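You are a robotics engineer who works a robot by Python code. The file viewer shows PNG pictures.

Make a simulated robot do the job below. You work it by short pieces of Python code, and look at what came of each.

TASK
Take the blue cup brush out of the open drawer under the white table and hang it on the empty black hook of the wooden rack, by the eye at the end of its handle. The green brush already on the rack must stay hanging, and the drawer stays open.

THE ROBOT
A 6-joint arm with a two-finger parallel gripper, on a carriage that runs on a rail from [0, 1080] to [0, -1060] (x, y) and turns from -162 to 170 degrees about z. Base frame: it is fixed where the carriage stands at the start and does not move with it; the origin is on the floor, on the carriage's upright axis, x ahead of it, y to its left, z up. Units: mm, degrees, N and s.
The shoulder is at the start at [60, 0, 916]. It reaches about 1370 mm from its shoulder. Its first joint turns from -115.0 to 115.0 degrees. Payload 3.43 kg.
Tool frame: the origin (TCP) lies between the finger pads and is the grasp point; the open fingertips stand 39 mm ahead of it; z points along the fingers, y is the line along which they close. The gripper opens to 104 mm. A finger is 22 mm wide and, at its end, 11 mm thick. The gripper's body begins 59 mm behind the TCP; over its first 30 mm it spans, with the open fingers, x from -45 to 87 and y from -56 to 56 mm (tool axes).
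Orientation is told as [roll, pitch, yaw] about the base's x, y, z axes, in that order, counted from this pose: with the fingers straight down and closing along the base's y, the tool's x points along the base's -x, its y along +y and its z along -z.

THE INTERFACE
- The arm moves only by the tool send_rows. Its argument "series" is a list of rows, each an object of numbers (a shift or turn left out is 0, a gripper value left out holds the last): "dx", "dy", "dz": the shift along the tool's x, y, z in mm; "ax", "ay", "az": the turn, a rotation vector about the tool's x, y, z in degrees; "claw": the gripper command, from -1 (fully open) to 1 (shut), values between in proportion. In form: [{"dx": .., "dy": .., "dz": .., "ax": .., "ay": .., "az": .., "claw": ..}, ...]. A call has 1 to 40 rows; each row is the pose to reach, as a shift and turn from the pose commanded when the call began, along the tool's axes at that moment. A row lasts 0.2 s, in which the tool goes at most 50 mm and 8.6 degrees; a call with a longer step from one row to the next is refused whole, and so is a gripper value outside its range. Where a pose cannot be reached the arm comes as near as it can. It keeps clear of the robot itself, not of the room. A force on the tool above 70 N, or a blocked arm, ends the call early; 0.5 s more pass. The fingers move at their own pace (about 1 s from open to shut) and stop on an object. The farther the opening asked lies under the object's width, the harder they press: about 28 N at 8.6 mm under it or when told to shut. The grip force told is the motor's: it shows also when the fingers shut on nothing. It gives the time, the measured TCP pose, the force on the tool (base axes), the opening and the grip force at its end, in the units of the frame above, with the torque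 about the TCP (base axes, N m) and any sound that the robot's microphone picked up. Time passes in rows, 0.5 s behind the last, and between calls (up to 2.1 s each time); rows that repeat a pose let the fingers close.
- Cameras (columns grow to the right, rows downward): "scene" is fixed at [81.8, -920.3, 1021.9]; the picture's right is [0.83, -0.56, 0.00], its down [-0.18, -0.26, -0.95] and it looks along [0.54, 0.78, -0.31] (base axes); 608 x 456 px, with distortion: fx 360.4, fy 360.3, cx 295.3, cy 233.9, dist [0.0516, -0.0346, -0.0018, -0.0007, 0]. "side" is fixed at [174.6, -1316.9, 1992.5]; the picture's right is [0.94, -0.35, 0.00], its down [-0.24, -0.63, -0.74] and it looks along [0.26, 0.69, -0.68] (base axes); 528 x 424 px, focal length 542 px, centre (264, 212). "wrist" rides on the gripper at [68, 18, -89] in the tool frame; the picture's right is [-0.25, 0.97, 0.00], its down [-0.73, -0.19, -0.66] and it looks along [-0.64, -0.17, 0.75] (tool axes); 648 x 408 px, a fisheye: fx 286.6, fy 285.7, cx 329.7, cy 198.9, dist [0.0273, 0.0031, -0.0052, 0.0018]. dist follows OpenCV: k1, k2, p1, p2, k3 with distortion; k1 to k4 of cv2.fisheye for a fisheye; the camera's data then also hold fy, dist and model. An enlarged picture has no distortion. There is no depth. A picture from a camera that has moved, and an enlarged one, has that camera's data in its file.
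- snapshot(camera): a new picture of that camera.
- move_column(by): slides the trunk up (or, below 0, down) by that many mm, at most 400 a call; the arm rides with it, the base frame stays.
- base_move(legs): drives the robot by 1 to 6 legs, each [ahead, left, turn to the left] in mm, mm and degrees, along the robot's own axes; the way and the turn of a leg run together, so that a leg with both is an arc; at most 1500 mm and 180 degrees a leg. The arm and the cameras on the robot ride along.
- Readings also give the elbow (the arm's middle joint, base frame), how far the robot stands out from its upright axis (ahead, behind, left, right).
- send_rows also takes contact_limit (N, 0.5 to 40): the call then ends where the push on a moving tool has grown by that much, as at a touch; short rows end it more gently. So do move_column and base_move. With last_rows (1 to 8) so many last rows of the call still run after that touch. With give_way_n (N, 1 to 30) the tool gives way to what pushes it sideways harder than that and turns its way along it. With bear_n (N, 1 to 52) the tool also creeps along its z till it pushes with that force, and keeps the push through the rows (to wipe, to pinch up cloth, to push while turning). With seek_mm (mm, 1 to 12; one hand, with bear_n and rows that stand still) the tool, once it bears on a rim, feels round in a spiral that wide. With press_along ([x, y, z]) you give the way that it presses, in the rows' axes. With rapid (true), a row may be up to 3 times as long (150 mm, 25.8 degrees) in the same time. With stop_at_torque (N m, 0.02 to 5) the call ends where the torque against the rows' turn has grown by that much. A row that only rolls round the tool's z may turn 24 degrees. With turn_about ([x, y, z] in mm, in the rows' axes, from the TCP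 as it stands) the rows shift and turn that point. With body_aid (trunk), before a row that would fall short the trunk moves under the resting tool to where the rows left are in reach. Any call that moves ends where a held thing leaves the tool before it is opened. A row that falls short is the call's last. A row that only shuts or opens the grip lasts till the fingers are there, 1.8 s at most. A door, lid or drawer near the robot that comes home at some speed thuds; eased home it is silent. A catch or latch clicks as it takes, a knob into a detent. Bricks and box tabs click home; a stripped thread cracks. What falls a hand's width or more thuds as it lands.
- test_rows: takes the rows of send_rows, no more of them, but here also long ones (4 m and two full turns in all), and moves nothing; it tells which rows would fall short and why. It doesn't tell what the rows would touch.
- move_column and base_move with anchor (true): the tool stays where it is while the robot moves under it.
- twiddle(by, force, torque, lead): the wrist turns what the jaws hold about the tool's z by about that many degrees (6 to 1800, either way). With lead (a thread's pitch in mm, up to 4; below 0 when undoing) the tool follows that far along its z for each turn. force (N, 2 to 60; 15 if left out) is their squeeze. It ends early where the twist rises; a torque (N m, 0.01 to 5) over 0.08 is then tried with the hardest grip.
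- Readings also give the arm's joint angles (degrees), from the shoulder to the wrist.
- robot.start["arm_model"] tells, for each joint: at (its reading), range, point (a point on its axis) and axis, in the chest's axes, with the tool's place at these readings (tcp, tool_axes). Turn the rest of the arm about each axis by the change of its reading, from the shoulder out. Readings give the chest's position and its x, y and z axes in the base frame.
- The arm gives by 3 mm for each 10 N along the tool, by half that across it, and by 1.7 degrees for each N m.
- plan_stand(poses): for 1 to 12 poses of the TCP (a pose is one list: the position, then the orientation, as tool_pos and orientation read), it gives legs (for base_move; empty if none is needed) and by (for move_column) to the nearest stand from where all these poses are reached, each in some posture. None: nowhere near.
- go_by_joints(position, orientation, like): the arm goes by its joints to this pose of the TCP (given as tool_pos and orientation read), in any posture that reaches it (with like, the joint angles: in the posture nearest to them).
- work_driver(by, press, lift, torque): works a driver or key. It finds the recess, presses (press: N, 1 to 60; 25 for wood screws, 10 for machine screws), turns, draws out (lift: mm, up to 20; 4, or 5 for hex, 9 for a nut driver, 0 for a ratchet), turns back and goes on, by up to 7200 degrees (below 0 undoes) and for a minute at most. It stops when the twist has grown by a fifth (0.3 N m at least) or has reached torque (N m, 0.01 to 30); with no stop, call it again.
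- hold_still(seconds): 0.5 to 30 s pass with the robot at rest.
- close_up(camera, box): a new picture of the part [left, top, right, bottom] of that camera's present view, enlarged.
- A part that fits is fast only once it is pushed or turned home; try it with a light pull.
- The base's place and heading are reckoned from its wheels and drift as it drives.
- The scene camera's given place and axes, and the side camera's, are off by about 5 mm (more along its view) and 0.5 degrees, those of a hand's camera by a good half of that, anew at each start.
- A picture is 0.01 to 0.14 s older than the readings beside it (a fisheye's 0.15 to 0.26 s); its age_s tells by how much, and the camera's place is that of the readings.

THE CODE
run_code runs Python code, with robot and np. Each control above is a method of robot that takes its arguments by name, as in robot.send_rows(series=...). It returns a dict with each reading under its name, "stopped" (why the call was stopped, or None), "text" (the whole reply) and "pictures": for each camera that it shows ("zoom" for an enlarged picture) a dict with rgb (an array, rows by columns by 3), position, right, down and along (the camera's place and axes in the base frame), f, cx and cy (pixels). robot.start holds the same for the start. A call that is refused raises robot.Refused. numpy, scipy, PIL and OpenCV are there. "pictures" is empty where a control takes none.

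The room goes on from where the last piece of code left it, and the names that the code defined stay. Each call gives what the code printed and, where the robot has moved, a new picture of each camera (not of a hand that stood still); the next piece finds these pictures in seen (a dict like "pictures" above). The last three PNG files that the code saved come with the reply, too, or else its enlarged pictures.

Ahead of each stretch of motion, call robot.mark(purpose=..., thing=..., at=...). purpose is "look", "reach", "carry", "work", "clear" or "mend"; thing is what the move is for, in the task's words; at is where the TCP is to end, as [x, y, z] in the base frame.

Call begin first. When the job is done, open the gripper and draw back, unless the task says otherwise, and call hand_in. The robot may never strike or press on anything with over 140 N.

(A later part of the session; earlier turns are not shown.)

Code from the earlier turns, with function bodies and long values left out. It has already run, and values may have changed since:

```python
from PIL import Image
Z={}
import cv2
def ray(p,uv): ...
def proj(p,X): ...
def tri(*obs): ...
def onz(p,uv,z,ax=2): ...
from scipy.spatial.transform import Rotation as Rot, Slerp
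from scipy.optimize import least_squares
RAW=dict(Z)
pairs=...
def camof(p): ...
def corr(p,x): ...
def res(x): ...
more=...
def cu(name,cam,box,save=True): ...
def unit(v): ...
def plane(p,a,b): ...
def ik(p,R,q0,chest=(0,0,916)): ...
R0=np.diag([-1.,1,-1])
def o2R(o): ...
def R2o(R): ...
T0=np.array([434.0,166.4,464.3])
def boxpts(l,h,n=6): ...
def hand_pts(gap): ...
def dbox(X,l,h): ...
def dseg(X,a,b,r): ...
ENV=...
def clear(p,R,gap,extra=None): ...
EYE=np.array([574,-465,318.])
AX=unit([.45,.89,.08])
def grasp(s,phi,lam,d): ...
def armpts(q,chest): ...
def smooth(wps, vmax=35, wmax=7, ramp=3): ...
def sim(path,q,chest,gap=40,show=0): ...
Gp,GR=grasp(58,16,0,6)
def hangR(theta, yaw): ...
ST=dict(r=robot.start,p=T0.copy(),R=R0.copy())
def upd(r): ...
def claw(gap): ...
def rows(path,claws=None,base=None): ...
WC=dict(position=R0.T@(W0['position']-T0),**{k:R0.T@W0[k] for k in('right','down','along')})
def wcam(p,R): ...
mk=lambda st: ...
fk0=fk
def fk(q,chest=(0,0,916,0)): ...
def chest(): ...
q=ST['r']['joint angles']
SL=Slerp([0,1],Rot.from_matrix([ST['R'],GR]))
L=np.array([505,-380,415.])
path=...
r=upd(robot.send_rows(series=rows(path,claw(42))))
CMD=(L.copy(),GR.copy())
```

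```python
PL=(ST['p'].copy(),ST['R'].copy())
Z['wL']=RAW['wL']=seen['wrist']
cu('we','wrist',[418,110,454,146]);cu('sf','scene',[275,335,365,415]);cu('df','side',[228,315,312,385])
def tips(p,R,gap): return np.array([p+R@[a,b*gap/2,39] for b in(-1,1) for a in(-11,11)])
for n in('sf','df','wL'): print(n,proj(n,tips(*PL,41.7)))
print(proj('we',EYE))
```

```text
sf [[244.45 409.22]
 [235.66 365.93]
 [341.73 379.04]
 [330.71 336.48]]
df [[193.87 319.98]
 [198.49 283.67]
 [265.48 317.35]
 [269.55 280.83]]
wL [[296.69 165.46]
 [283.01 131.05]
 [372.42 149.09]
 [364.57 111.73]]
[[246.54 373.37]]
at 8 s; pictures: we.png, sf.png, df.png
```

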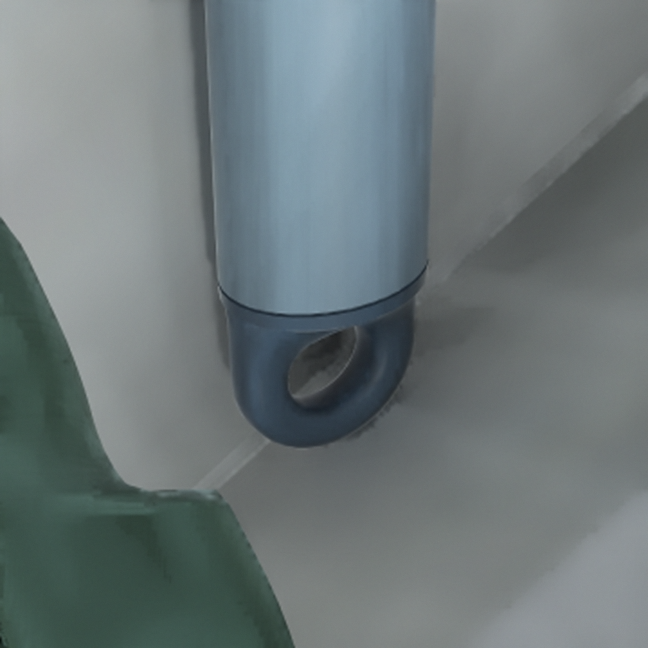

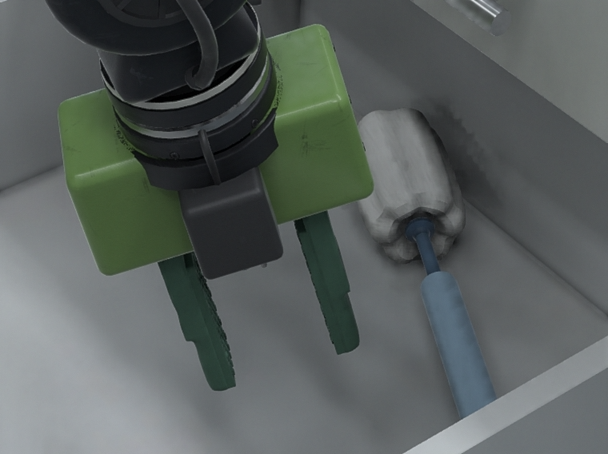

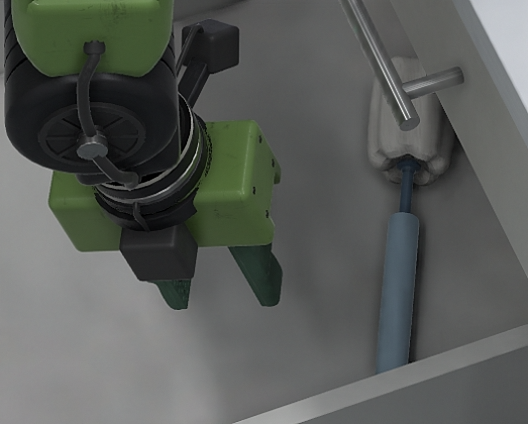

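```python
for n,o in dict(tipL=[('sf',(235,386)),('df',(187,308))],tipR=[('sf',(337,353)),('df',(262,304))],tipRo=[('sf',(358,346)),('df',(279,303))],
   bodyL=[('sf',(103,273)),('df',(79,249))],bodyR=[('sf',(372,192)),('df',(272,241))],boxR=[('sf',(281,256)),('df',(194,276))],boxL=[('sf',(205,277)),('df',(137,279))]).items():
    X,e=tri(*o);print(n,X,PL[1].T@(X-PL[0]),e)
print(proj('w0',tips(T0,R0,104.1)))
cu('wf','wrist',[255,95,425,200]);print(proj('wf',tips(*PL,41.7)))
cu('wh','wrist',[385,0,470,145]);print(proj('wh',[EYE+s*AX for s in(0,58,90)]))
cu('wfl','wrist',[235,125,325,275])
```

```text
tipL [ 489.46 -378.99  383.15] [-10.2  -21.21  26.1 ] [0.3, 0.3]
tipR [ 526.56 -398.33  395.34] [-9.71 22.37 25.83] [0.2, 0.2]
tipRo [ 535.14 -401.58  396.73] [-8.63 31.5  27.08] [0.4, 0.4]
bodyL [ 432.07 -370.17  460.73] [-21.64 -52.7  -64.82] [0.5, 0.5]
bodyR [ 524.05 -418.83  488.92] [-21.24  55.1  -63.5 ] [0.4, 0.4]
boxR [ 480.36 -418.58  479.61] [-41.43  15.38 -66.86] [0.4, 0.4]
boxL [ 452.52 -408.04  476.2 ] [-44.84 -13.94 -71.96] [0.1, 0.1]
[[246.   178.48]
 [229.39 146.86]
 [431.27 138.73]
 [428.37 100.37]]
[[164.26 401.65]
 [112.38 273.92]
 [436.27 341.48]
 [410.2  200.84]]
[[278.17 598.87]
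 [272.34 349.92]
 [268.02 166.  ]]
at 8 s; pictures: wf.png, wh.png, wfl.png
```

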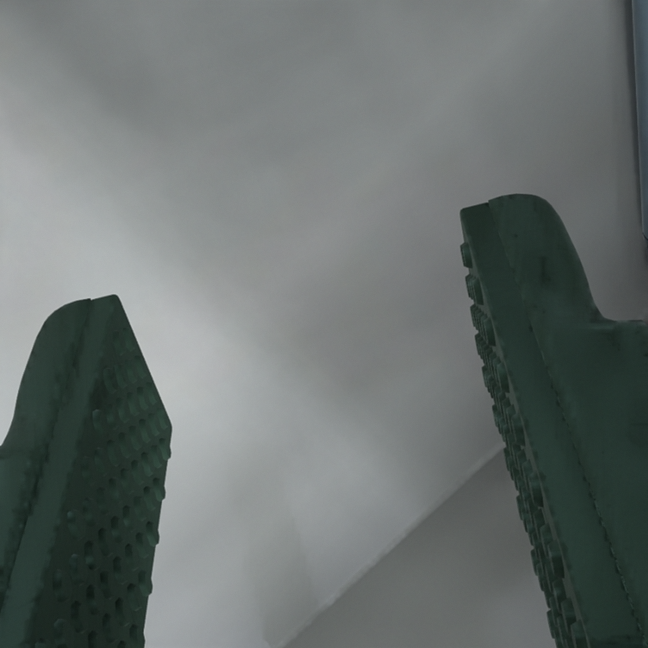

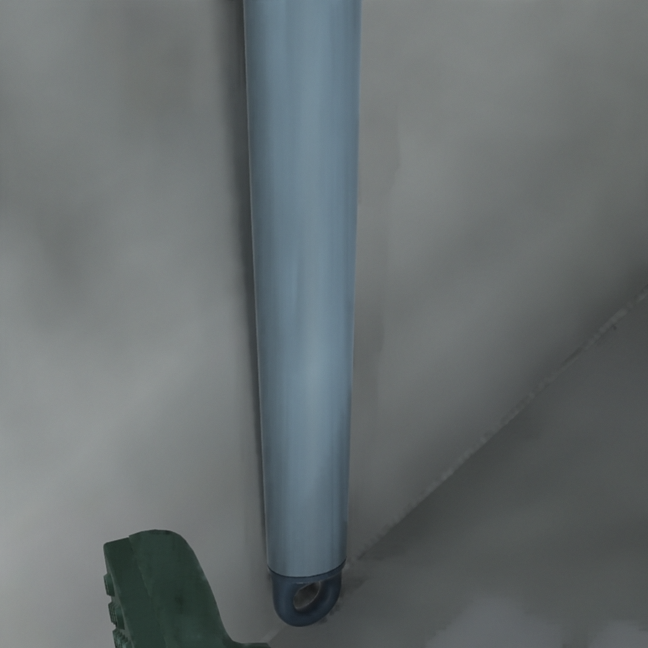

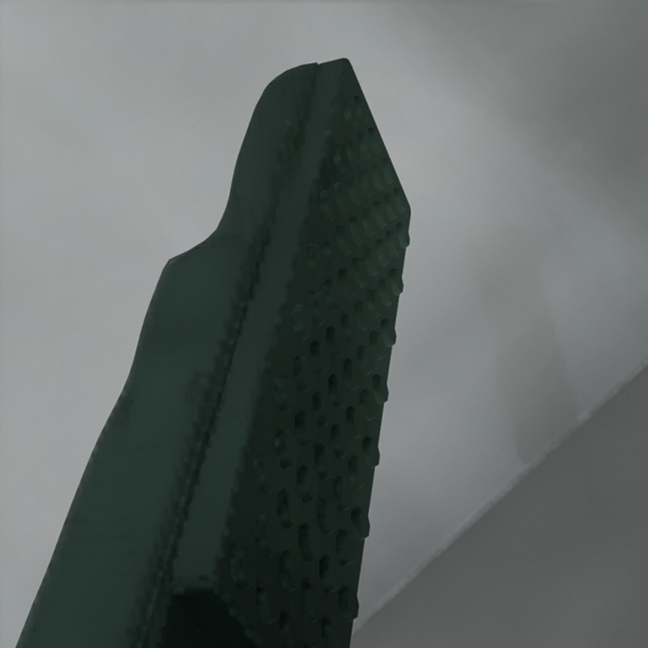

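```python
def crop(name,box,k,out=None,pts=None):
    im=Z[name]['rgb'];l,t,r_,b=box
    c=cv2.resize(np.ascontiguousarray(im[t:b,l:r_]),None,fx=k,fy=k,interpolation=cv2.INTER_CUBIC)
    c=(255*(c/255.)**.7).astype(np.uint8)
    if pts is not None:
        for u,v in pts: cv2.circle(c,(int((u-l+.5)*k),int((v-t+.5)*k)),2,(255,0,0),-1)
    if out: Image.fromarray(c).save(out)
    return c
Image.fromarray(np.hstack([crop('w0',(205,130,265,190),8),crop('w0',(420,80,480,140),8)])).save('a.png')
cu('wc','wrist',[500,15,560,75])
def edges(name,row,l,r_):
    im=Z[name]['rgb'].astype(float);b=(im[row-1:row+2,l:r_,2]/(im[row-1:row+2,l:r_,0]+1)).mean(0)
    th=(np.percentile(b,92)+np.percentile(b,8))/2;i=np.where(b>th)[0];a,c=i[0],i[-1]
    return l+a-(b[a]-th)/(b[a]-b[a-1]),l+c+(b[c]-th)/(b[c]-b[c+1])
def cyl(name,r1,r2,l,r_):
    e1=edges(name,r1,l,r_);e2=edges(name,r2,l,r_)
    o,n1=plane(name,(e1[0],r1),(e2[0],r2));o,n2=plane(name,(e1[1],r1),(e2[1],r2))
    m=ray(name,((e1[1]+e2[1])/2,(r1+r2)/2))[1]
    return e1,e2,np.arcsin(abs(n1@m))
for a in[('sb2',290,400,270,410),('db',235,320,220,285),('df',235,350,365,440),('wh',30,550,220,390)]:
    e1,e2,ang=cyl(*a);print(a[0],e1,e2,ang,ang*np.linalg.norm(Z[a[0]]['position']-(EYE+100*AX)))
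```

```text
sb2 (np.float64(291.55042407941784), np.float64(342.15758952881873)) (np.float64(325.9843970322136), np.float64(380.66009807999797)) 0.016975094895935933 17.582922503054153
db (np.float64(241.53551094124052), np.float64(266.0800950540254)) (np.float64(233.6567155065073), np.float64(259.3626457493553)) 0.00940221339111938 18.463246277108794
df (np.float64(387.30511804984974), np.float64(417.97237795600563)) (np.float64(377.1882159435073), np.float64(409.1424601601046)) 0.009120407508895131 17.909860474276602
wh (np.float64(246.00245494231154), np.float64(360.4579471378819)) (np.float64(267.58778661558426), np.float64(345.0807795830565)) 0.07951932100581237 17.06207638723991
at 8 s; pictures: a.png, wc.png
```

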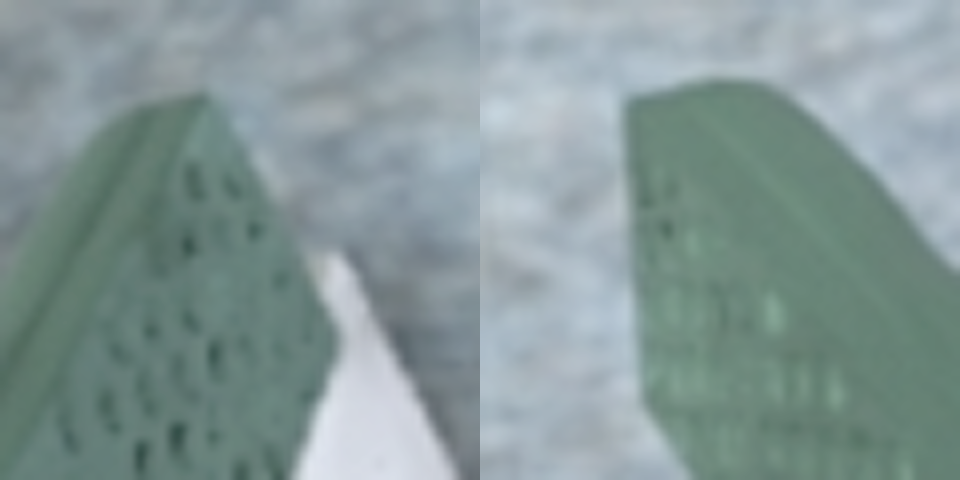

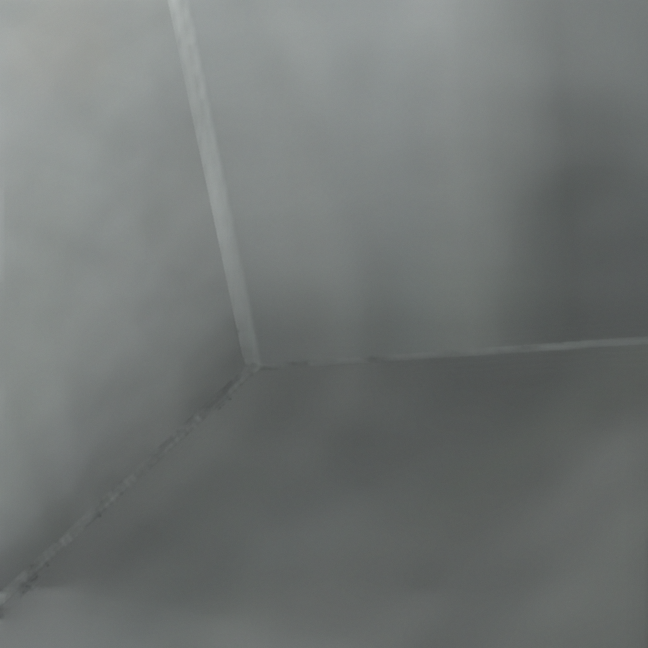

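```python
POSE={'A':(T0,R0,0),'B':(np.array([433.0,166.6,604.4]),R0,0),'C':(np.array([412.5,48.9,604.5]),o2R([0,0,-48.7]),1),'L':(*PL,1)}
PO={'w0':'A','wb':'A','wb2':'A','sg':'A','dg':'A','wb3':'B','wb4':'B','wb5':'C','wb6':'C'}
PO.update({n:'L' for n in('wL','we','wf','wh','wfl','wc','sf','df')})
WP=dict(pairs)
for k in('screw1','screw2','screw3','screw4'): WP.pop(k)
WP.update(eye=[('wb2',(274,292),6),('wb3',(205,304),5),('wb5',(295,328),5),('we',(323,366),5)],
 htop=[('wb4',(465,208)),('wb6',(341,315)),('sb2',(311,272),6),('db',(256,221),4)],
 pull_far=[('wb4',(357,472)),('sd',(327,155)),('dd',(313,120))],
 pull_end=[('wb4',(25,521),3),('sb',(378,21)),('db',(259,142))],
 corner=[('wb',(572,415),3),('wb4',(389,290),3),('wc',(252,366),8)],
 front_far_top=more['front_far_top'],opull_far=more['opull_far'])
WP.pop('b_neck')
def toolobs(g):
    w,e,zt,th,ys,zs,xs=g
    return [('w0',(230.1,141),[w,-52.05-e,zt],.7),('w0',(246.8,172.4),[-w,-52.05-e,zt],.7),('w0',(437.8,92.3),[w,52.05+e,zt],.7),('w0',(439.9,129.5),[-w,52.05+e,zt],.7),
     ('wf',(117,295),[w,-20.85-e,zt],2),('wf',(171,428),[-w,-20.85-e,zt],2),('wf',(461,209),[w,20.85+e,zt],2),
     ('sf',(235,386),[-w,-20.85-e,zt],2.5),('df',(187,308),[-w,-20.85-e,zt],2.5),('sf',(337,354),[-w,20.85+e,zt],2.5),('df',(262,305),[-w,20.85+e,zt],2.5),
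     ('sg',(342,406),[0,-52.05-th,zt-1],2.5),('dg',(304,371),[0,-52.05-th,zt-1],2.5),('sg',(258,333),[w,52.05+e,zt],2.5),
     ('sg',(325,274),[xs,ys,zs],1.5),('dg',(286,284),[xs,ys,zs],1.5),('sg',(345,269),[-xs,ys,zs],1.5),('dg',(305,279),[-xs,ys,zs],1.5)]
G0=np.array([10.5,.5,38,10,-66,-48,6]);GS=np.array([1,2,4,1.5,5,10,2])
rv=lambda v:Rot.from_rotvec(np.radians(v)).as_matrix()
def drift(x,p,R):
    H=rv([0,0,x[20]]);c=np.array([0,265.6,0]);return c+H@(p-c)+[x[18],x[19],0],H@R
def truepose(x,k):
    p,R,b=POSE[k];i=28+6*list(POSE).index(k)
    if b: p,R=drift(x,p,R)
    return p+x[i:i+3],rv(x[i+3:i+6])@R
def camx(x,n):
    P=RAW[n]
    if camof(P)<2: return corr(P,x)
    p,R=truepose(x,PO[n]);q=dict(P);q['position']=p+R@(WC['position']+x[12:15])
    for k in('right','down','along'): q[k]=R@rv(x[15:18])@WC[k]
    return q
SIG=np.r_[[4,4,4,.35,.35,.35]*2,2.5,2.5,2.5,.25,.25,.25,1.5,4,.4,GS,[.7,.7,.7,.1,.1,.1]*len(POSE)]
NX=len(SIG)
def resid(v,verbose=False):
    x=v[:NX];W=v[NX:].reshape(-1,3);r=list(x/SIG);C={}
    def cam(n):
        if n not in C: C[n]=camx(x,n)
        return C[n]
    for X,(k,o) in zip(W,WP.items()):
        for ob in o:
            e=proj(cam(ob[0]),X)[0]-ob[1];r+=list(e/(ob[2] if len(ob)>2 else 1.5))
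            if verbose and np.abs(e).max()>2: print(k,ob[0],e)
    for n,uv,X,sg in toolobs(G0+x[21:28]):
        p,R=truepose(x,PO[n]);e=proj(cam(n),p+R@X)[0]-uv;r+=list(e/sg)
        if verbose: print(n,uv,e)
    return np.array(r)
v0=np.r_[np.zeros(NX),np.concatenate([tri(*[ob[:2] for ob in o])[0] for o in WP.values()])]
s=least_squares(resid,v0,loss='soft_l1',f_scale=2);XB=s.x[:NX];print(s.cost,XB[:12],XB[12:18],XB[18:21],G0+XB[21:28],XB[28:],sep='\n');resid(s.x,True)
WB=dict(zip(WP,s.x[NX:].reshape(-1,3)));print(WB)
```

```text
131.86348047293694
[-6.95 -2.89 -0.73  0.1  -0.21 -0.18  0.34 -1.25  0.56  0.08  0.34  0.29]
[-0.93 -4.21 -0.67 -0.28 -0.32 -0.27]
[-0.14  6.48  0.05]
[  9.33   1.77  36.76  10.05 -65.87 -50.04   5.97]
[ 0.34  0.02 -0.07 -0.03 -0.01  0.06 -0.15 -0.06 -0.3   0.05  0.01 -0.
  0.43  0.29 -0.17  0.05 -0.03  0.12 -0.47 -0.13  0.59 -0.    0.04 -0.05]
eye wb5 [8.77 2.75]
eye we [-2.27  3.39]
htop sb2 [ 6.07 -2.68]
htop db [ 2.16 -4.44]
corner wb4 [2.29 1.47]
corner wc [-4.02  2.46]
w0 (230.1, 141) [0.75 6.19]
w0 (246.8, 172.4) [-1.75  2.1 ]
w0 (437.8, 92.3) [1.18 7.59]
w0 (439.9, 129.5) [0.71 3.3 ]
wf (117, 295) [  6.46 -16.84]
wf (171, 428) [ -3.69 -38.83]
wf (461, 209) [ -6.61 -10.77]
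sf (235, 386) [-2.88  4.5 ]
df (187, 308) [-0.59 -1.35]
sf (337, 354) [-0.35  3.85]
df (262, 305) [ 1.83 -1.3 ]
sg (342, 406) [ 1.88 -1.68]
dg (304, 371) [ 0.53 -0.35]
sg (258, 333) [ 0.71 -0.44]
sg (325, 274) [-0.11 -0.08]
dg (286, 284) [-0.67  0.39]
sg (345, 269) [ 0.25 -0.36]
dg (305, 279) [-1.17  0.49]
{'hooktip': array([ 995.07,  205.58, 1033.28]), 'hook2tip': array([ 993.82,  129.36, 1033.48]), 'barend': array([1009.47,   46.54, 1082.11]), 'posttop': array([1022.36,   91.52, 1095.65]), 'postfar': array([1028.31,  329.17, 1095.55]), 'geye': array([1010.54,  139.92, 1007.62]), 'basecorner': array([1015.08,   54.18,  751.26]), 'pull_end': array([ 612.72, -392.43,  515.47]), 'eye': array([ 575.16, -461.68,  320.95]), 'htop': array([ 641.53, -336.16,  329.58]), 'pull_far': array([ 613.95, -225.64,  516.25]), 'corner': array([ 710.02, -468.39,  312.78]), 'front_far_top': array([ 220.65, -100.25,  455.18]), 'opull_far': array([ 173.13, -225.32,  369.51])}
at 8 s; pictures: none, as the robot has not moved
```

```python
def toolobs(g):
    w,e,zt,th,ys,zs,z2=g;xs=6
    return [('w0',(230.1,141),[w,-52.05-e,zt],.7),('w0',(246.8,172.4),[-w,-52.05-e,zt],.7),('w0',(437.8,92.3),[w,52.05+e,zt],.7),('w0',(439.9,129.5),[-w,52.05+e,zt],.7),
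     ('wf',(117,295),[w,-20.85-e,z2],2),('wf',(171,428),[-w,-20.85-e,z2],2),('wf',(461,209),[w,20.85+e,z2],2),
     ('sf',(235,386),[-w,-20.85-e,z2],2.5),('df',(187,308),[-w,-20.85-e,z2],2.5),('sf',(337,354),[-w,20.85+e,z2],2.5),('df',(262,305),[-w,20.85+e,z2],2.5),
     ('sg',(342,406),[0,-52.05-th,zt-1],2.5),('dg',(304,371),[0,-52.05-th,zt-1],2.5),('sg',(258,333),[w,52.05+e,zt],2.5),
     ('sg',(325,274),[xs,ys,zs],1.5),('dg',(286,284),[xs,ys,zs],1.5),('sg',(345,269),[-xs,ys,zs],1.5),('dg',(305,279),[-xs,ys,zs],1.5)]
G0=np.array([10.5,.5,38.5,10,-66,-48,28]);SIG[21:28]=[1,1.5,1.5,1.5,5,10,10]
WP['htop']=[('wb4',(465,208)),('wb6',(341,315)),('sb2',(312,268),5),('db',(256,218),3)]
s=least_squares(resid,v0,loss='soft_l1',f_scale=2);XB=s.x[:NX];print(s.cost,XB[:12],XB[12:18],XB[18:21],G0+XB[21:28],XB[28:],sep='\n');resid(s.x,True)
WB=dict(zip(WP,s.x[NX:].reshape(-1,3)));print(WB)
```

```text
14.431129035515006
[-1.21 -0.06  0.07 -0.02 -0.21  0.09 -0.21  1.49 -0.95  0.04  0.2   0.42]
[-3.98 -4.65  0.26 -0.22 -0.18 -0.09]
[0.   1.94 0.22]
[ 10.54   0.72  37.67   9.56 -65.36 -49.62  25.75]
[ 0.17  0.09  0.3  -0.05 -0.   -0.   -0.13 -0.19  0.08 -0.02 -0.   -0.02
  0.62  0.46 -0.19  0.07 -0.04  0.17 -0.62 -0.39 -0.16 -0.01  0.02 -0.02]
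eye wb5 [4.34 2.63]
htop sb2 [1.08 2.69]
corner wb4 [2.19 0.09]
w0 (230.1, 141) [ 0.69 -0.47]
w0 (246.8, 172.4) [ 0.16 -0.32]
w0 (437.8, 92.3) [0.19 0.11]
w0 (439.9, 129.5) [0.32 0.85]
wf (117, 295) [-1.58 -1.05]
wf (171, 428) [-1.19 -0.82]
wf (461, 209) [-0.35  1.42]
sf (235, 386) [ 0.77 -0.11]
df (187, 308) [-0.08 -1.24]
sf (337, 354) [-0.17  0.55]
df (262, 305) [-0.7  -1.07]
sg (342, 406) [ 1.61 -0.71]
dg (304, 371) [0.79 0.36]
sg (258, 333) [0.17 1.12]
sg (325, 274) [-0.5  -0.12]
dg (286, 284) [-0.22  0.4 ]
sg (345, 269) [ 0.07 -0.4 ]
dg (305, 279) [-0.59  0.54]
{'hooktip': array([ 994.44,  211.47, 1031.54]), 'hook2tip': array([ 993.25,  134.98, 1031.91]), 'barend': array([1009.03,   52.21, 1080.63]), 'posttop': array([1021.92,   97.46, 1094.07]), 'postfar': array([1027.66,  336.02, 1093.52]), 'geye': array([1010.01,  145.62, 1006.05]), 'basecorner': array([1014.71,   59.01,  750.27]), 'pull_end': array([ 612.9 , -391.07,  517.35]), 'eye': array([ 575.43, -465.67,  319.84]), 'htop': array([ 640.02, -334.83,  332.49]), 'pull_far': array([ 613.58, -224.59,  517.27]), 'corner': array([ 710.56, -473.21,  310.88]), 'front_far_top': array([ 221.43, -101.86,  457.06]), 'opull_far': array([ 174.58, -227.93,  373.23])}
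at 8 s; pictures: none, as the robot has not moved
```

```python
# from here on everything is in the frame of the robot's present readings
pt,Rt=truepose(XB,'L');Hq=PL[1]@Rt.T
def toodo(X): return PL[0]+(np.array(X)-pt)@Hq.T
WC2=dict(position=WC['position']+XB[12:15],**{k:rv(XB[15:18])@WC[k] for k in('right','down','along')})
def fixcam(P):
    q=dict(P)
    if camof(P)<2:
        q=corr(P,XB);q['position']=toodo(q['position'])
        for k in('right','down','along'): q[k]=Hq@q[k]
    else:
        A=np.array([P[k] for k in('right','down','along')]).T;B=np.array([WC[k] for k in('right','down','along')]).T
        R=A@B.T;q['position']=P['position']+R@XB[12:15]
        for k in('right','down','along'): q[k]=R@WC2[k]
    return q
for n in RAW: Z[n]=fixcam(RAW[n])
def cu(name,cam,box,save=True):
    r=robot.close_up(camera=cam,box=[int(round(b)) for b in box])
    p=r['pictures']['zoom']; RAW[name]=p; Z[name]=fixcam(p)
    if save: Image.fromarray(p['rgb']).save(name+'.png')
    return Z[name]
EYE=toodo(WB['eye']);HT=toodo(WB['htop']);AX=unit(HT-EYE);FL=toodo(WB['corner'])[2];print(EYE,AX,FL,toodo(WB['corner']),toodo(WB['pull_end']))
cont=[(288,385),(292,400),(303,405),(320,396),(340,376),(353,352),(300,355),(291,370),(232,385),(245,415),(270,438),(305,447),(340,439),(375,415),(400,380),(412,345)]
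th=np.linspace(0,2*np.pi,720)
def tor_res(name,pts,c,u,v,Rm,rm):
    C=c+Rm*(np.outer(np.cos(th),u)+np.outer(np.sin(th),v));out=[]
    for uv in pts:
        o,d=ray(name,uv);out.append(np.linalg.norm(np.cross(C-o,d),axis=1).min()-rm)
    return out
def f(x):
    _,R=grasp(0,x[3],0,0)
    return np.r_[np.array(tor_res('we',cont,EYE+x[:3],R[:,0],R[:,1],x[4],x[5]))/.2,x[:3]/2]
s=least_squares(f,[0,0,0,0,6.7,2.3],diff_step=None);print('torus',s.x,s.cost)
e1,e2,ang=cyl('wh',30,550,220,390);o,n=plane('wh',(np.mean(e1),30),(np.mean(e2),550));print([(EYE+a*AX-o)@n for a in(10,60,100)],2*np.sin(ang/2)*np.linalg.norm(np.cross(EYE-o,AX)))
ztip=lambda gap:25.75+.191*(gap-41.7)
def grasp(s,phi,lam,d):
    x=AX;z=unit(np.array([0,0,-1.])+x*x[2]);R=np.c_[x,np.cross(z,x),z]
    R=R@Rot.from_euler('X',-phi,degrees=True).as_matrix()@Rot.from_euler('Y',lam,degrees=True).as_matrix()
    return EYE+s*AX-(ztip(17)-d)*R[:,2],R
hp0=hand_pts
def hand_pts(gap):
    P=hp0(gap);P['fing']=(P['fing'][0]+[0,0,ztip(gap)-39],0);return P
ENV['near']=lambda X:dbox(X,[235,-490,290],[720,-474,436])
for s_ in(55,60,65):
  for phi in(14,16,18,20):
        p,R=grasp(s_,phi,0,0)
        low=min((p+R@np.array([a,b*19.5,21]))[2] for a in(-11,11) for b in(-1,1));d=(low-FL-.7)/-R[2,2]
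        p,R=grasp(s_,phi,0,d);qq,e=ik(p,R,np.array([5,85,0,90,-60,-12,120.]),chest())
        c=clear(p,R,30,armpts(qq,chest()))
        print(s_,phi,round(d,1),c[:3],[k for k in c if k[1]=='fore'][0],clear(p-R[:,2]*20,R,30)[:1])
```

```text
[ 573.36 -469.34  320.02] [0.44 0.89 0.09] 311.1076765073263 [ 708.46 -477.34  311.11] [ 611.   -394.89  517.54]
torus [ 0.28 -0.26  0.74  1.85  6.    2.23] 10.776404314335789
[np.float64(0.6078947566716196), np.float64(0.37761221465288247), np.float64(0.19338618103794855)] 16.844523768259034
55 14 7.6 [(5.7, 'wrist', 'pull'), (6.4, 'box', 'near'), (9.4, 'body', 'near')] (17.3, 'fore', 'table') [(7.0, 'box', 'near')]
55 16 7.0 [(7.7, 'box', 'near'), (10.6, 'body', 'near'), (10.8, 'wrist', 'pull')] (21.4, 'fore', 'table') [(8.7, 'box', 'near')]
55 18 6.4 [(9.1, 'box', 'near'), (11.9, 'body', 'near'), (16.3, 'wrist', 'pull')] (26.1, 'fore', 'table') [(10.4, 'box', 'near')]
55 20 5.8 [(10.6, 'box', 'near'), (13.3, 'body', 'near'), (22.0, 'wrist', 'pull')] (31.1, 'fore', 'table') [(12.2, 'box', 'near')]
60 14 8.1 [(2.6, 'wrist', 'pull'), (10.8, 'box', 'near'), (11.6, 'cam', 'cab')] (14.5, 'fore', 'table') [(11.5, 'box', 'near')]
60 16 7.5 [(8.0, 'wrist', 'pull'), (12.2, 'box', 'near'), (14.5, 'cam', 'cab')] (18.5, 'fore', 'table') [(13.1, 'box', 'near')]
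60 18 6.8 [(13.6, 'box', 'near'), (13.6, 'wrist', 'pull'), (16.4, 'body', 'near')] (23.3, 'fore', 'table') [(14.8, 'box', 'near')]
60 20 6.2 [(15.0, 'box', 'near'), (17.7, 'body', 'near'), (19.4, 'wrist', 'pull')] (28.3, 'fore', 'table') [(16.6, 'box', 'near')]
65 14 8.5 [(-0.2, 'wrist', 'pull'), (9.6, 'cam', 'cab'), (11.6, 'fore', 'table')] (11.6, 'fore', 'table') [(9.4, 'cam', 'cab')]
65 16 7.9 [(5.3, 'wrist', 'pull'), (12.5, 'cam', 'cab'), (15.8, 'fore', 'table')] (15.8, 'fore', 'table') [(13.6, 'cam', 'cab')]
65 18 7.3 [(11.1, 'wrist', 'pull'), (15.6, 'cam', 'cab'), (18.0, 'box', 'near')] (20.5, 'fore', 'table') [(17.8, 'cam', 'cab')]
65 20 6.7 [(17.1, 'wrist', 'pull'), (18.9, 'cam', 'cab'), (19.4, 'box', 'near')] (25.6, 'fore', 'table') [(21.0, 'box', 'near')]
at 8 s; pictures: none, as the robot has not moved
```

```python
Gp,GR=grasp(60,18,0,6.3)
zt=GR[:,2];yt=GR[:,1]
A1=Gp-22*zt
path,_=smooth([CMD,(Gp-36*zt-22*yt,GR),(A1,GR)],16,4)
Q,w=sim(path,np.array(ST['r']['joint angles']),chest(),gap=36,show=1)
def go(path,cl=None,**kw):
    global CMD
    r=upd(robot.send_rows(series=rows(path,cl,base=CMD),**kw))
    CMD=(np.array(path[-1][0]),path[-1][1]) if not r['stopped'] else (ST['p'].copy(),ST['R'].copy())
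    if r['stopped']: print(r['text'])
    print('off',ST['p']-CMD[0])
    return r
CMD=(ST['p'].copy(),ST['R'].copy())
robot.mark(purpose='reach',thing='blue cup brush',at=[float(v) for v in Gp])
r=go(path,claw(34))
```

```text
0 [ 508. -381.  411.] [  7.  84.   0.  98. -39. -19. 101.] 0.0 (54.0, 'cam', 'pull') (87.5, 'fore', 'table')
1 [ 515. -383.  403.] [  6.  85.   0.  97. -39. -19. 102.] 0.0 (48.9, 'cam', 'pull') (82.9, 'fore', 'table')
2 [ 525. -387.  393.] [  6.  86.   0.  95. -41. -19. 103.] 0.0 (41.9, 'cam', 'pull') (75.2, 'fore', 'table')
3 [ 537. -391.  383.] [  6.  87.   0.  93. -43. -18. 106.] 0.0 (35.9, 'cam', 'pull') (67.0, 'fore', 'table')
4 [ 549. -396.  375.] [  5.  87.   0.  91. -45. -18. 108.] 0.1 (31.1, 'cam', 'pull') (58.0, 'fore', 'table')
5 [ 562. -401.  368.] [  5.  88.   0.  89. -47. -17. 112.] 0.2 (27.5, 'box', 'near') (48.0, 'fore', 'table')
6 [ 575. -407.  363.] [  4.  89.   0.  87. -51. -16. 116.] 0.4 (21.6, 'box', 'near') (37.4, 'fore', 'table')
7 [ 584. -411.  361.] [  4.  89.   0.  85. -54. -15. 119.] 0.5 (17.2, 'box', 'near') (30.4, 'fore', 'table')
8 [ 588. -413.  360.] [  4.  89.   0.  85. -56. -15. 121.] 0.3 (15.0, 'box', 'near') (26.8, 'fore', 'table')
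{'stopped': None, 'time_s': 10.4, 'tool_pos': [588.7, -416.3, 359.2], 'orientation': [17.9, 4.8, -116.6], 'ft_force': [-0.5, 0.3, 0.4], 'moment': [0.0, 0.0, -0.01], 'finger_gap': 33.5, 'gripper_force': 0.1, 'joint angles': [3.5, 89.4, 0.0, 84.4, -55.4, -14.5, 121.2], 'chest position': [0.1, 265.5, 1053.4], 'robot x, y, heading': [0.6, 261.6, -48.8]}
off [ 0.21 -2.82 -0.82]
at 10 s; pictures: scene, wrist, side
```

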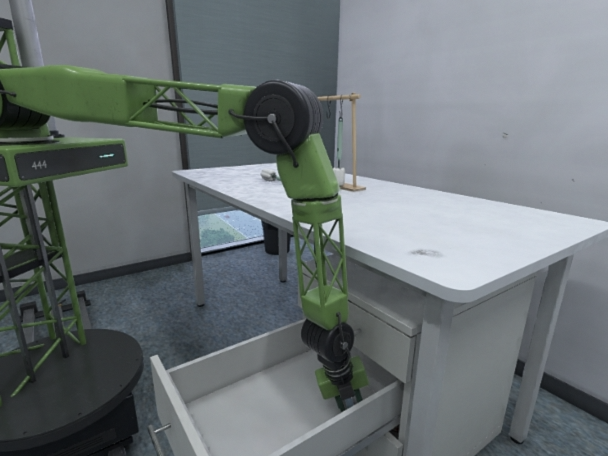

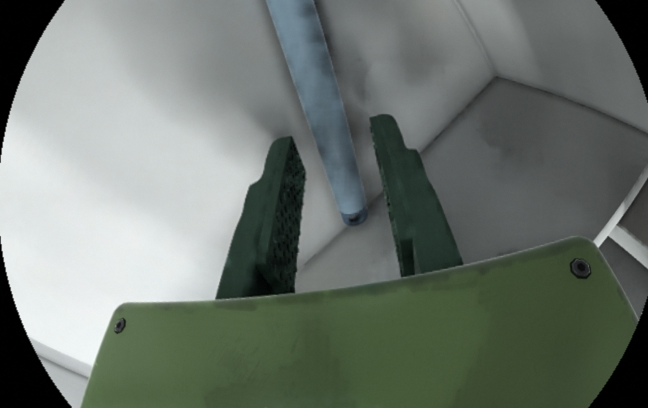

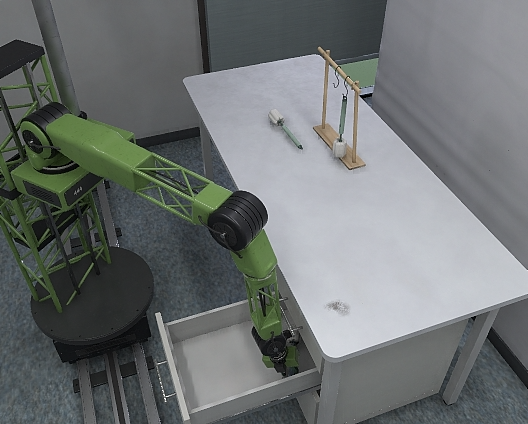

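```python
PM=(ST['p'].copy(),ST['R'].copy())
cu('wh2','wrist',[270,60,400,235]);cu('we2','wrist',[334,196,374,236]);cu('sw','scene',[290,295,400,420])
e1,e2,ang=cyl('wh2',100,480,170,450);print(e1,e2)
o2,n2=plane('wh2',(np.mean(e1),100),(np.mean(e2),480))
print('diam',2*np.sin(ang/2)*np.linalg.norm(np.cross(EYE-o2,AX)))
Xh=np.linalg.solve(np.array([n,n2,PM[1][:,0]]),[n@o,n2@o2,PM[1][:,0]@PM[0]]);print(Xh,PM[1].T@(Xh-PM[0]),PM[1].T@unit(np.cross(n,n2)))
print('model',PM[1].T@(EYE+57.5*AX-PM[0]),proj('we2',EYE))
Z['wM']=fixcam(seen['wrist']);print(tri(('wM',(496,76)),('wc',(252,366))))
```

```text
(np.float64(175.34470351285694), np.float64(326.080012244205)) (np.float64(169.6096907619022), np.float64(413.6686069339678))
diam 24.563092601336102
[ 589.26 -414.93  341.62] [-0.   -5.53 16.75] [0.86 0.12 0.49]
model [ 0.12 -1.13 35.71] [[333.21 309.19]]
(array([ 701.35, -471.31,  319.29]), [0.5, 0.5])
at 10 s; pictures: wh2.png, we2.png, sw.png
```

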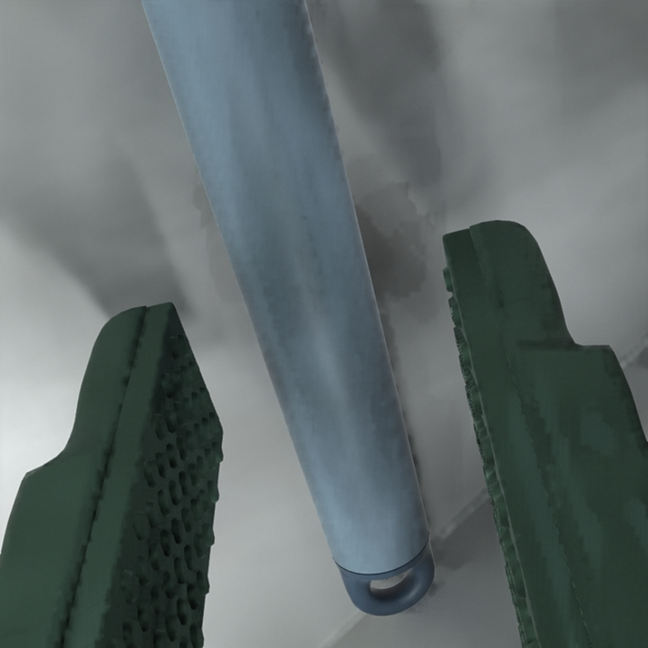

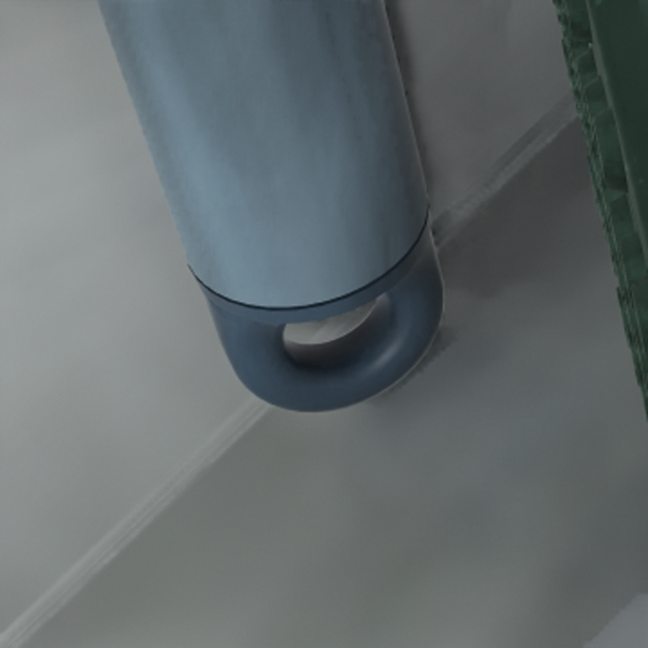

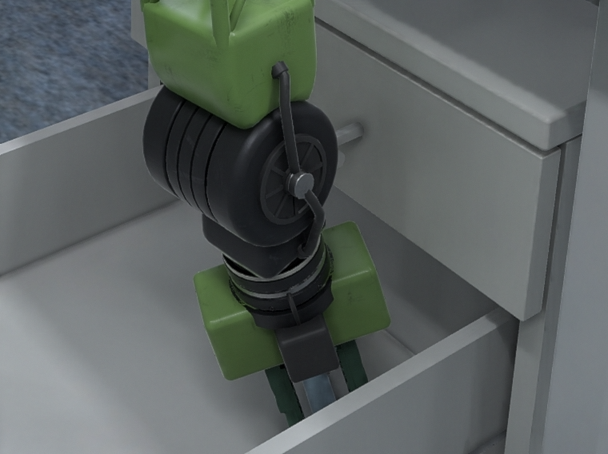

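```python
e1=edges('wh2',60,120,360);e2=edges('wh2',500,280,445);print(e1,e2)
o2,n2=plane('wh2',(np.mean(e1),60),(np.mean(e2),500))
_,na=plane('wh2',(e1[0],60),(e2[0],500));_,nb=plane('wh2',(e1[1],60),(e2[1],500));ang=np.arccos(na@nb)
n2=unit(na+nb)
Xh=np.linalg.solve(np.array([n,n2,PM[1][:,0]]),[n@o,n2@o2,PM[1][:,0]@PM[0]]);print(Xh,PM[1].T@(Xh-PM[0]),PM[1].T@unit(np.cross(n,n2)))
print('diam',2*np.sin(ang/2)*np.linalg.norm(np.cross(Xh-o2,AX)))
print(tri(('we',(323,366)),('we2',(335,320))))
```

```text
(np.float64(161.76988089155398), np.float64(313.88339234832296)) (np.float64(313.74589439487636), np.float64(417.8358887040969))
[ 597.67 -417.83  327.62] [-0.   -1.46 32.83] [ 1.   -0.01 -0.  ]
diam 17.498818785649593
(array([ 573.22, -468.75,  321.9 ]), [0.1, 0.1])
at 10 s; pictures: none, as the robot has not moved
```

```python
p0,Rc=CMD
ds=[3,7,11,14,16.5,18.5,19.7,20.5];ys=[-.6,-1.1,-1.4,-1.4,-1.4,-1.4,-1.4,-1.4]
path=[(p0+Rc@[min(2,.7*(i+1)),y,d],Rc) for i,(y,d) in enumerate(zip(ys,ds))]
robot.mark(purpose='reach',thing='blue cup brush',at=[float(v) for v in path[-1][0]])
r=go(path,claw(25),contact_limit=3)
```

```text
{'stopped': "stopped in row 8: the force on the tool changed by as much as was asked; the commanded pose now lies on the row's line, as far along as the tool got", 'time_s': 12.4, 'tool_pos': [595.3, -413.2, 343.2], 'orientation': [17.9, 4.8, -116.6], 'ft_force': [0.1, 1.0, 1.8], 'moment': [-0.01, 0.01, 0.04], 'finger_gap': 24.5, 'gripper_force': 0.1, 'joint angles': [3.1, 90.9, 0.0, 82.6, -56.1, -14.2, 122.5], 'chest position': [0.0, 265.5, 1053.3], 'robot x, y, heading': [0.6, 261.6, -48.8]}
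time_s: 12.4
tool_pos: [595.3, -413.2, 343.2]
orientation: [17.9, 4.8, -116.6]
ft_force: [0.1, 1.0, 1.8]
moment: [-0.01, 0.01, 0.04]
finger_gap: 24.5
gripper_force: 0.1
joint angles: [3.1, 90.9, 0.0, 82.6, -56.1, -14.2, 122.5]
elbow: [465.1, -323.6, 998.6]
joints allow a turn about the tool's z of: [50.0, -290.0]
trunk travel left (down, up): [-670.0, 320.0]
robot x, y, heading: [0.6, 261.6, -48.8]
stands out: [1256.0, 874.0, 792.0, 1129.0]
chest position: [0.0, 265.5, 1053.3]
chest axes: [[0.6606, -0.7507, 0.0], [0.7507, 0.6606, 0.0], [0.0, 0.0, 1.0]]
stopped in row 8: the force on the tool changed by as much as was asked; the commanded pose now lies on the row's line, as far along as the tool got
off [0. 0. 0.]
at 12 s; pictures: scene, wrist, side
```

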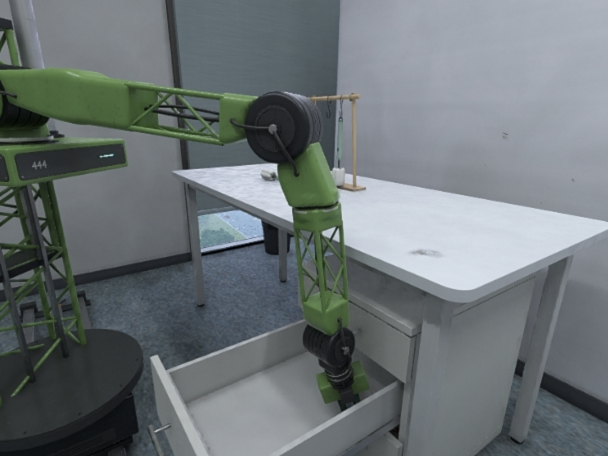

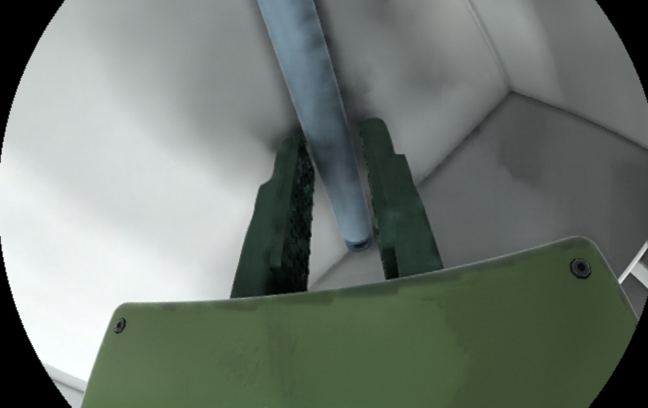

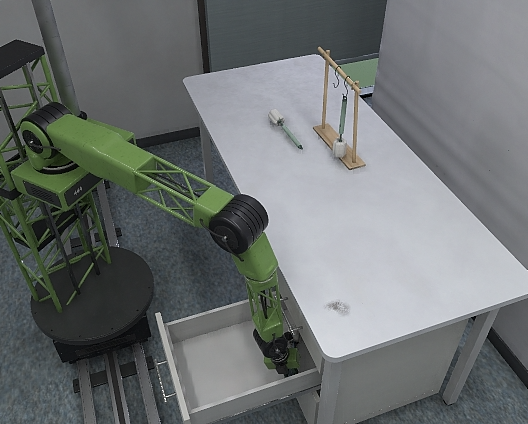

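```python
cu('wh3','wrist',[270,60,400,260])
def handle_in_tool(name,r1,w1,r2,w2,D=17.5):
    e1=edges(name,r1,*w1);e2=edges(name,r2,*w2)
    o,na=plane(name,(e1[0],r1),(e2[0],r2));_,nb=plane(name,(e1[1],r1),(e2[1],r2))
    m=ray(name,(np.mean(e1),r1))[1];na*=np.sign(na@m);nb*=np.sign(nb@m)
    p,R=ST['p'],ST['R'];X=np.linalg.solve(np.array([na,nb,R[:,0]]),[na@o+D/2,nb@o+D/2,R[:,0]@p])
    a=R.T@unit(np.cross(na,nb));print(e1,e2);return R.T@(X-p),a*np.sign(a[0])
print(ST['R'].T@(Xh-ST['p']))
```

```text
[-4.37 -0.7  15.82]
at 12 s; pictures: wh3.png
```

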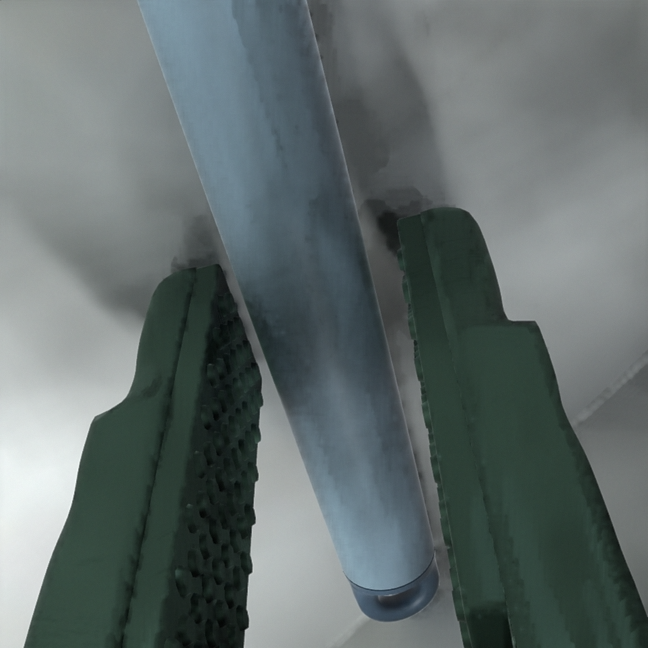

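```python
print(handle_in_tool('wh3',40,(110,360),520,(295,434)))
p0,Rc=CMD
path=[(p0+Rc@[0,y,d],Rc) for y,d in[(-.3,1.2),(-.4,2.2),(-.4,2.2)]]
robot.mark(purpose='reach',thing='blue cup brush',at=[float(v) for v in path[-1][0]])
r=go(path,1)
cu('wh4','wrist',[270,60,400,260])
```

```text
(np.float64(151.89040245304855), np.float64(311.6822971333535)) (np.float64(325.63395371861947), np.float64(423.2960081119771))
(array([ 0.  , -3.36, 20.35]), array([ 1.  ,  0.01, -0.09]))
{'stopped': None, 'time_s': 13.2, 'tool_pos': [594.3, -413.2, 342.2], 'orientation': [17.9, 4.7, -116.6], 'ft_force': [1.0, 1.1, 3.7], 'moment': [-0.05, 0.05, 0.01], 'finger_gap': 17.7, 'gripper_force': 27.9, 'joint angles': [3.1, 91.0, 0.0, 82.5, -55.7, -14.1, 122.0], 'chest position': [-0.1, 265.6, 1053.4], 'robot x, y, heading': [0.6, 261.6, -48.8]}
off [-1.35 -0.03  1.21]
at 13 s; pictures: scene, wrist, side, wh4.png
```

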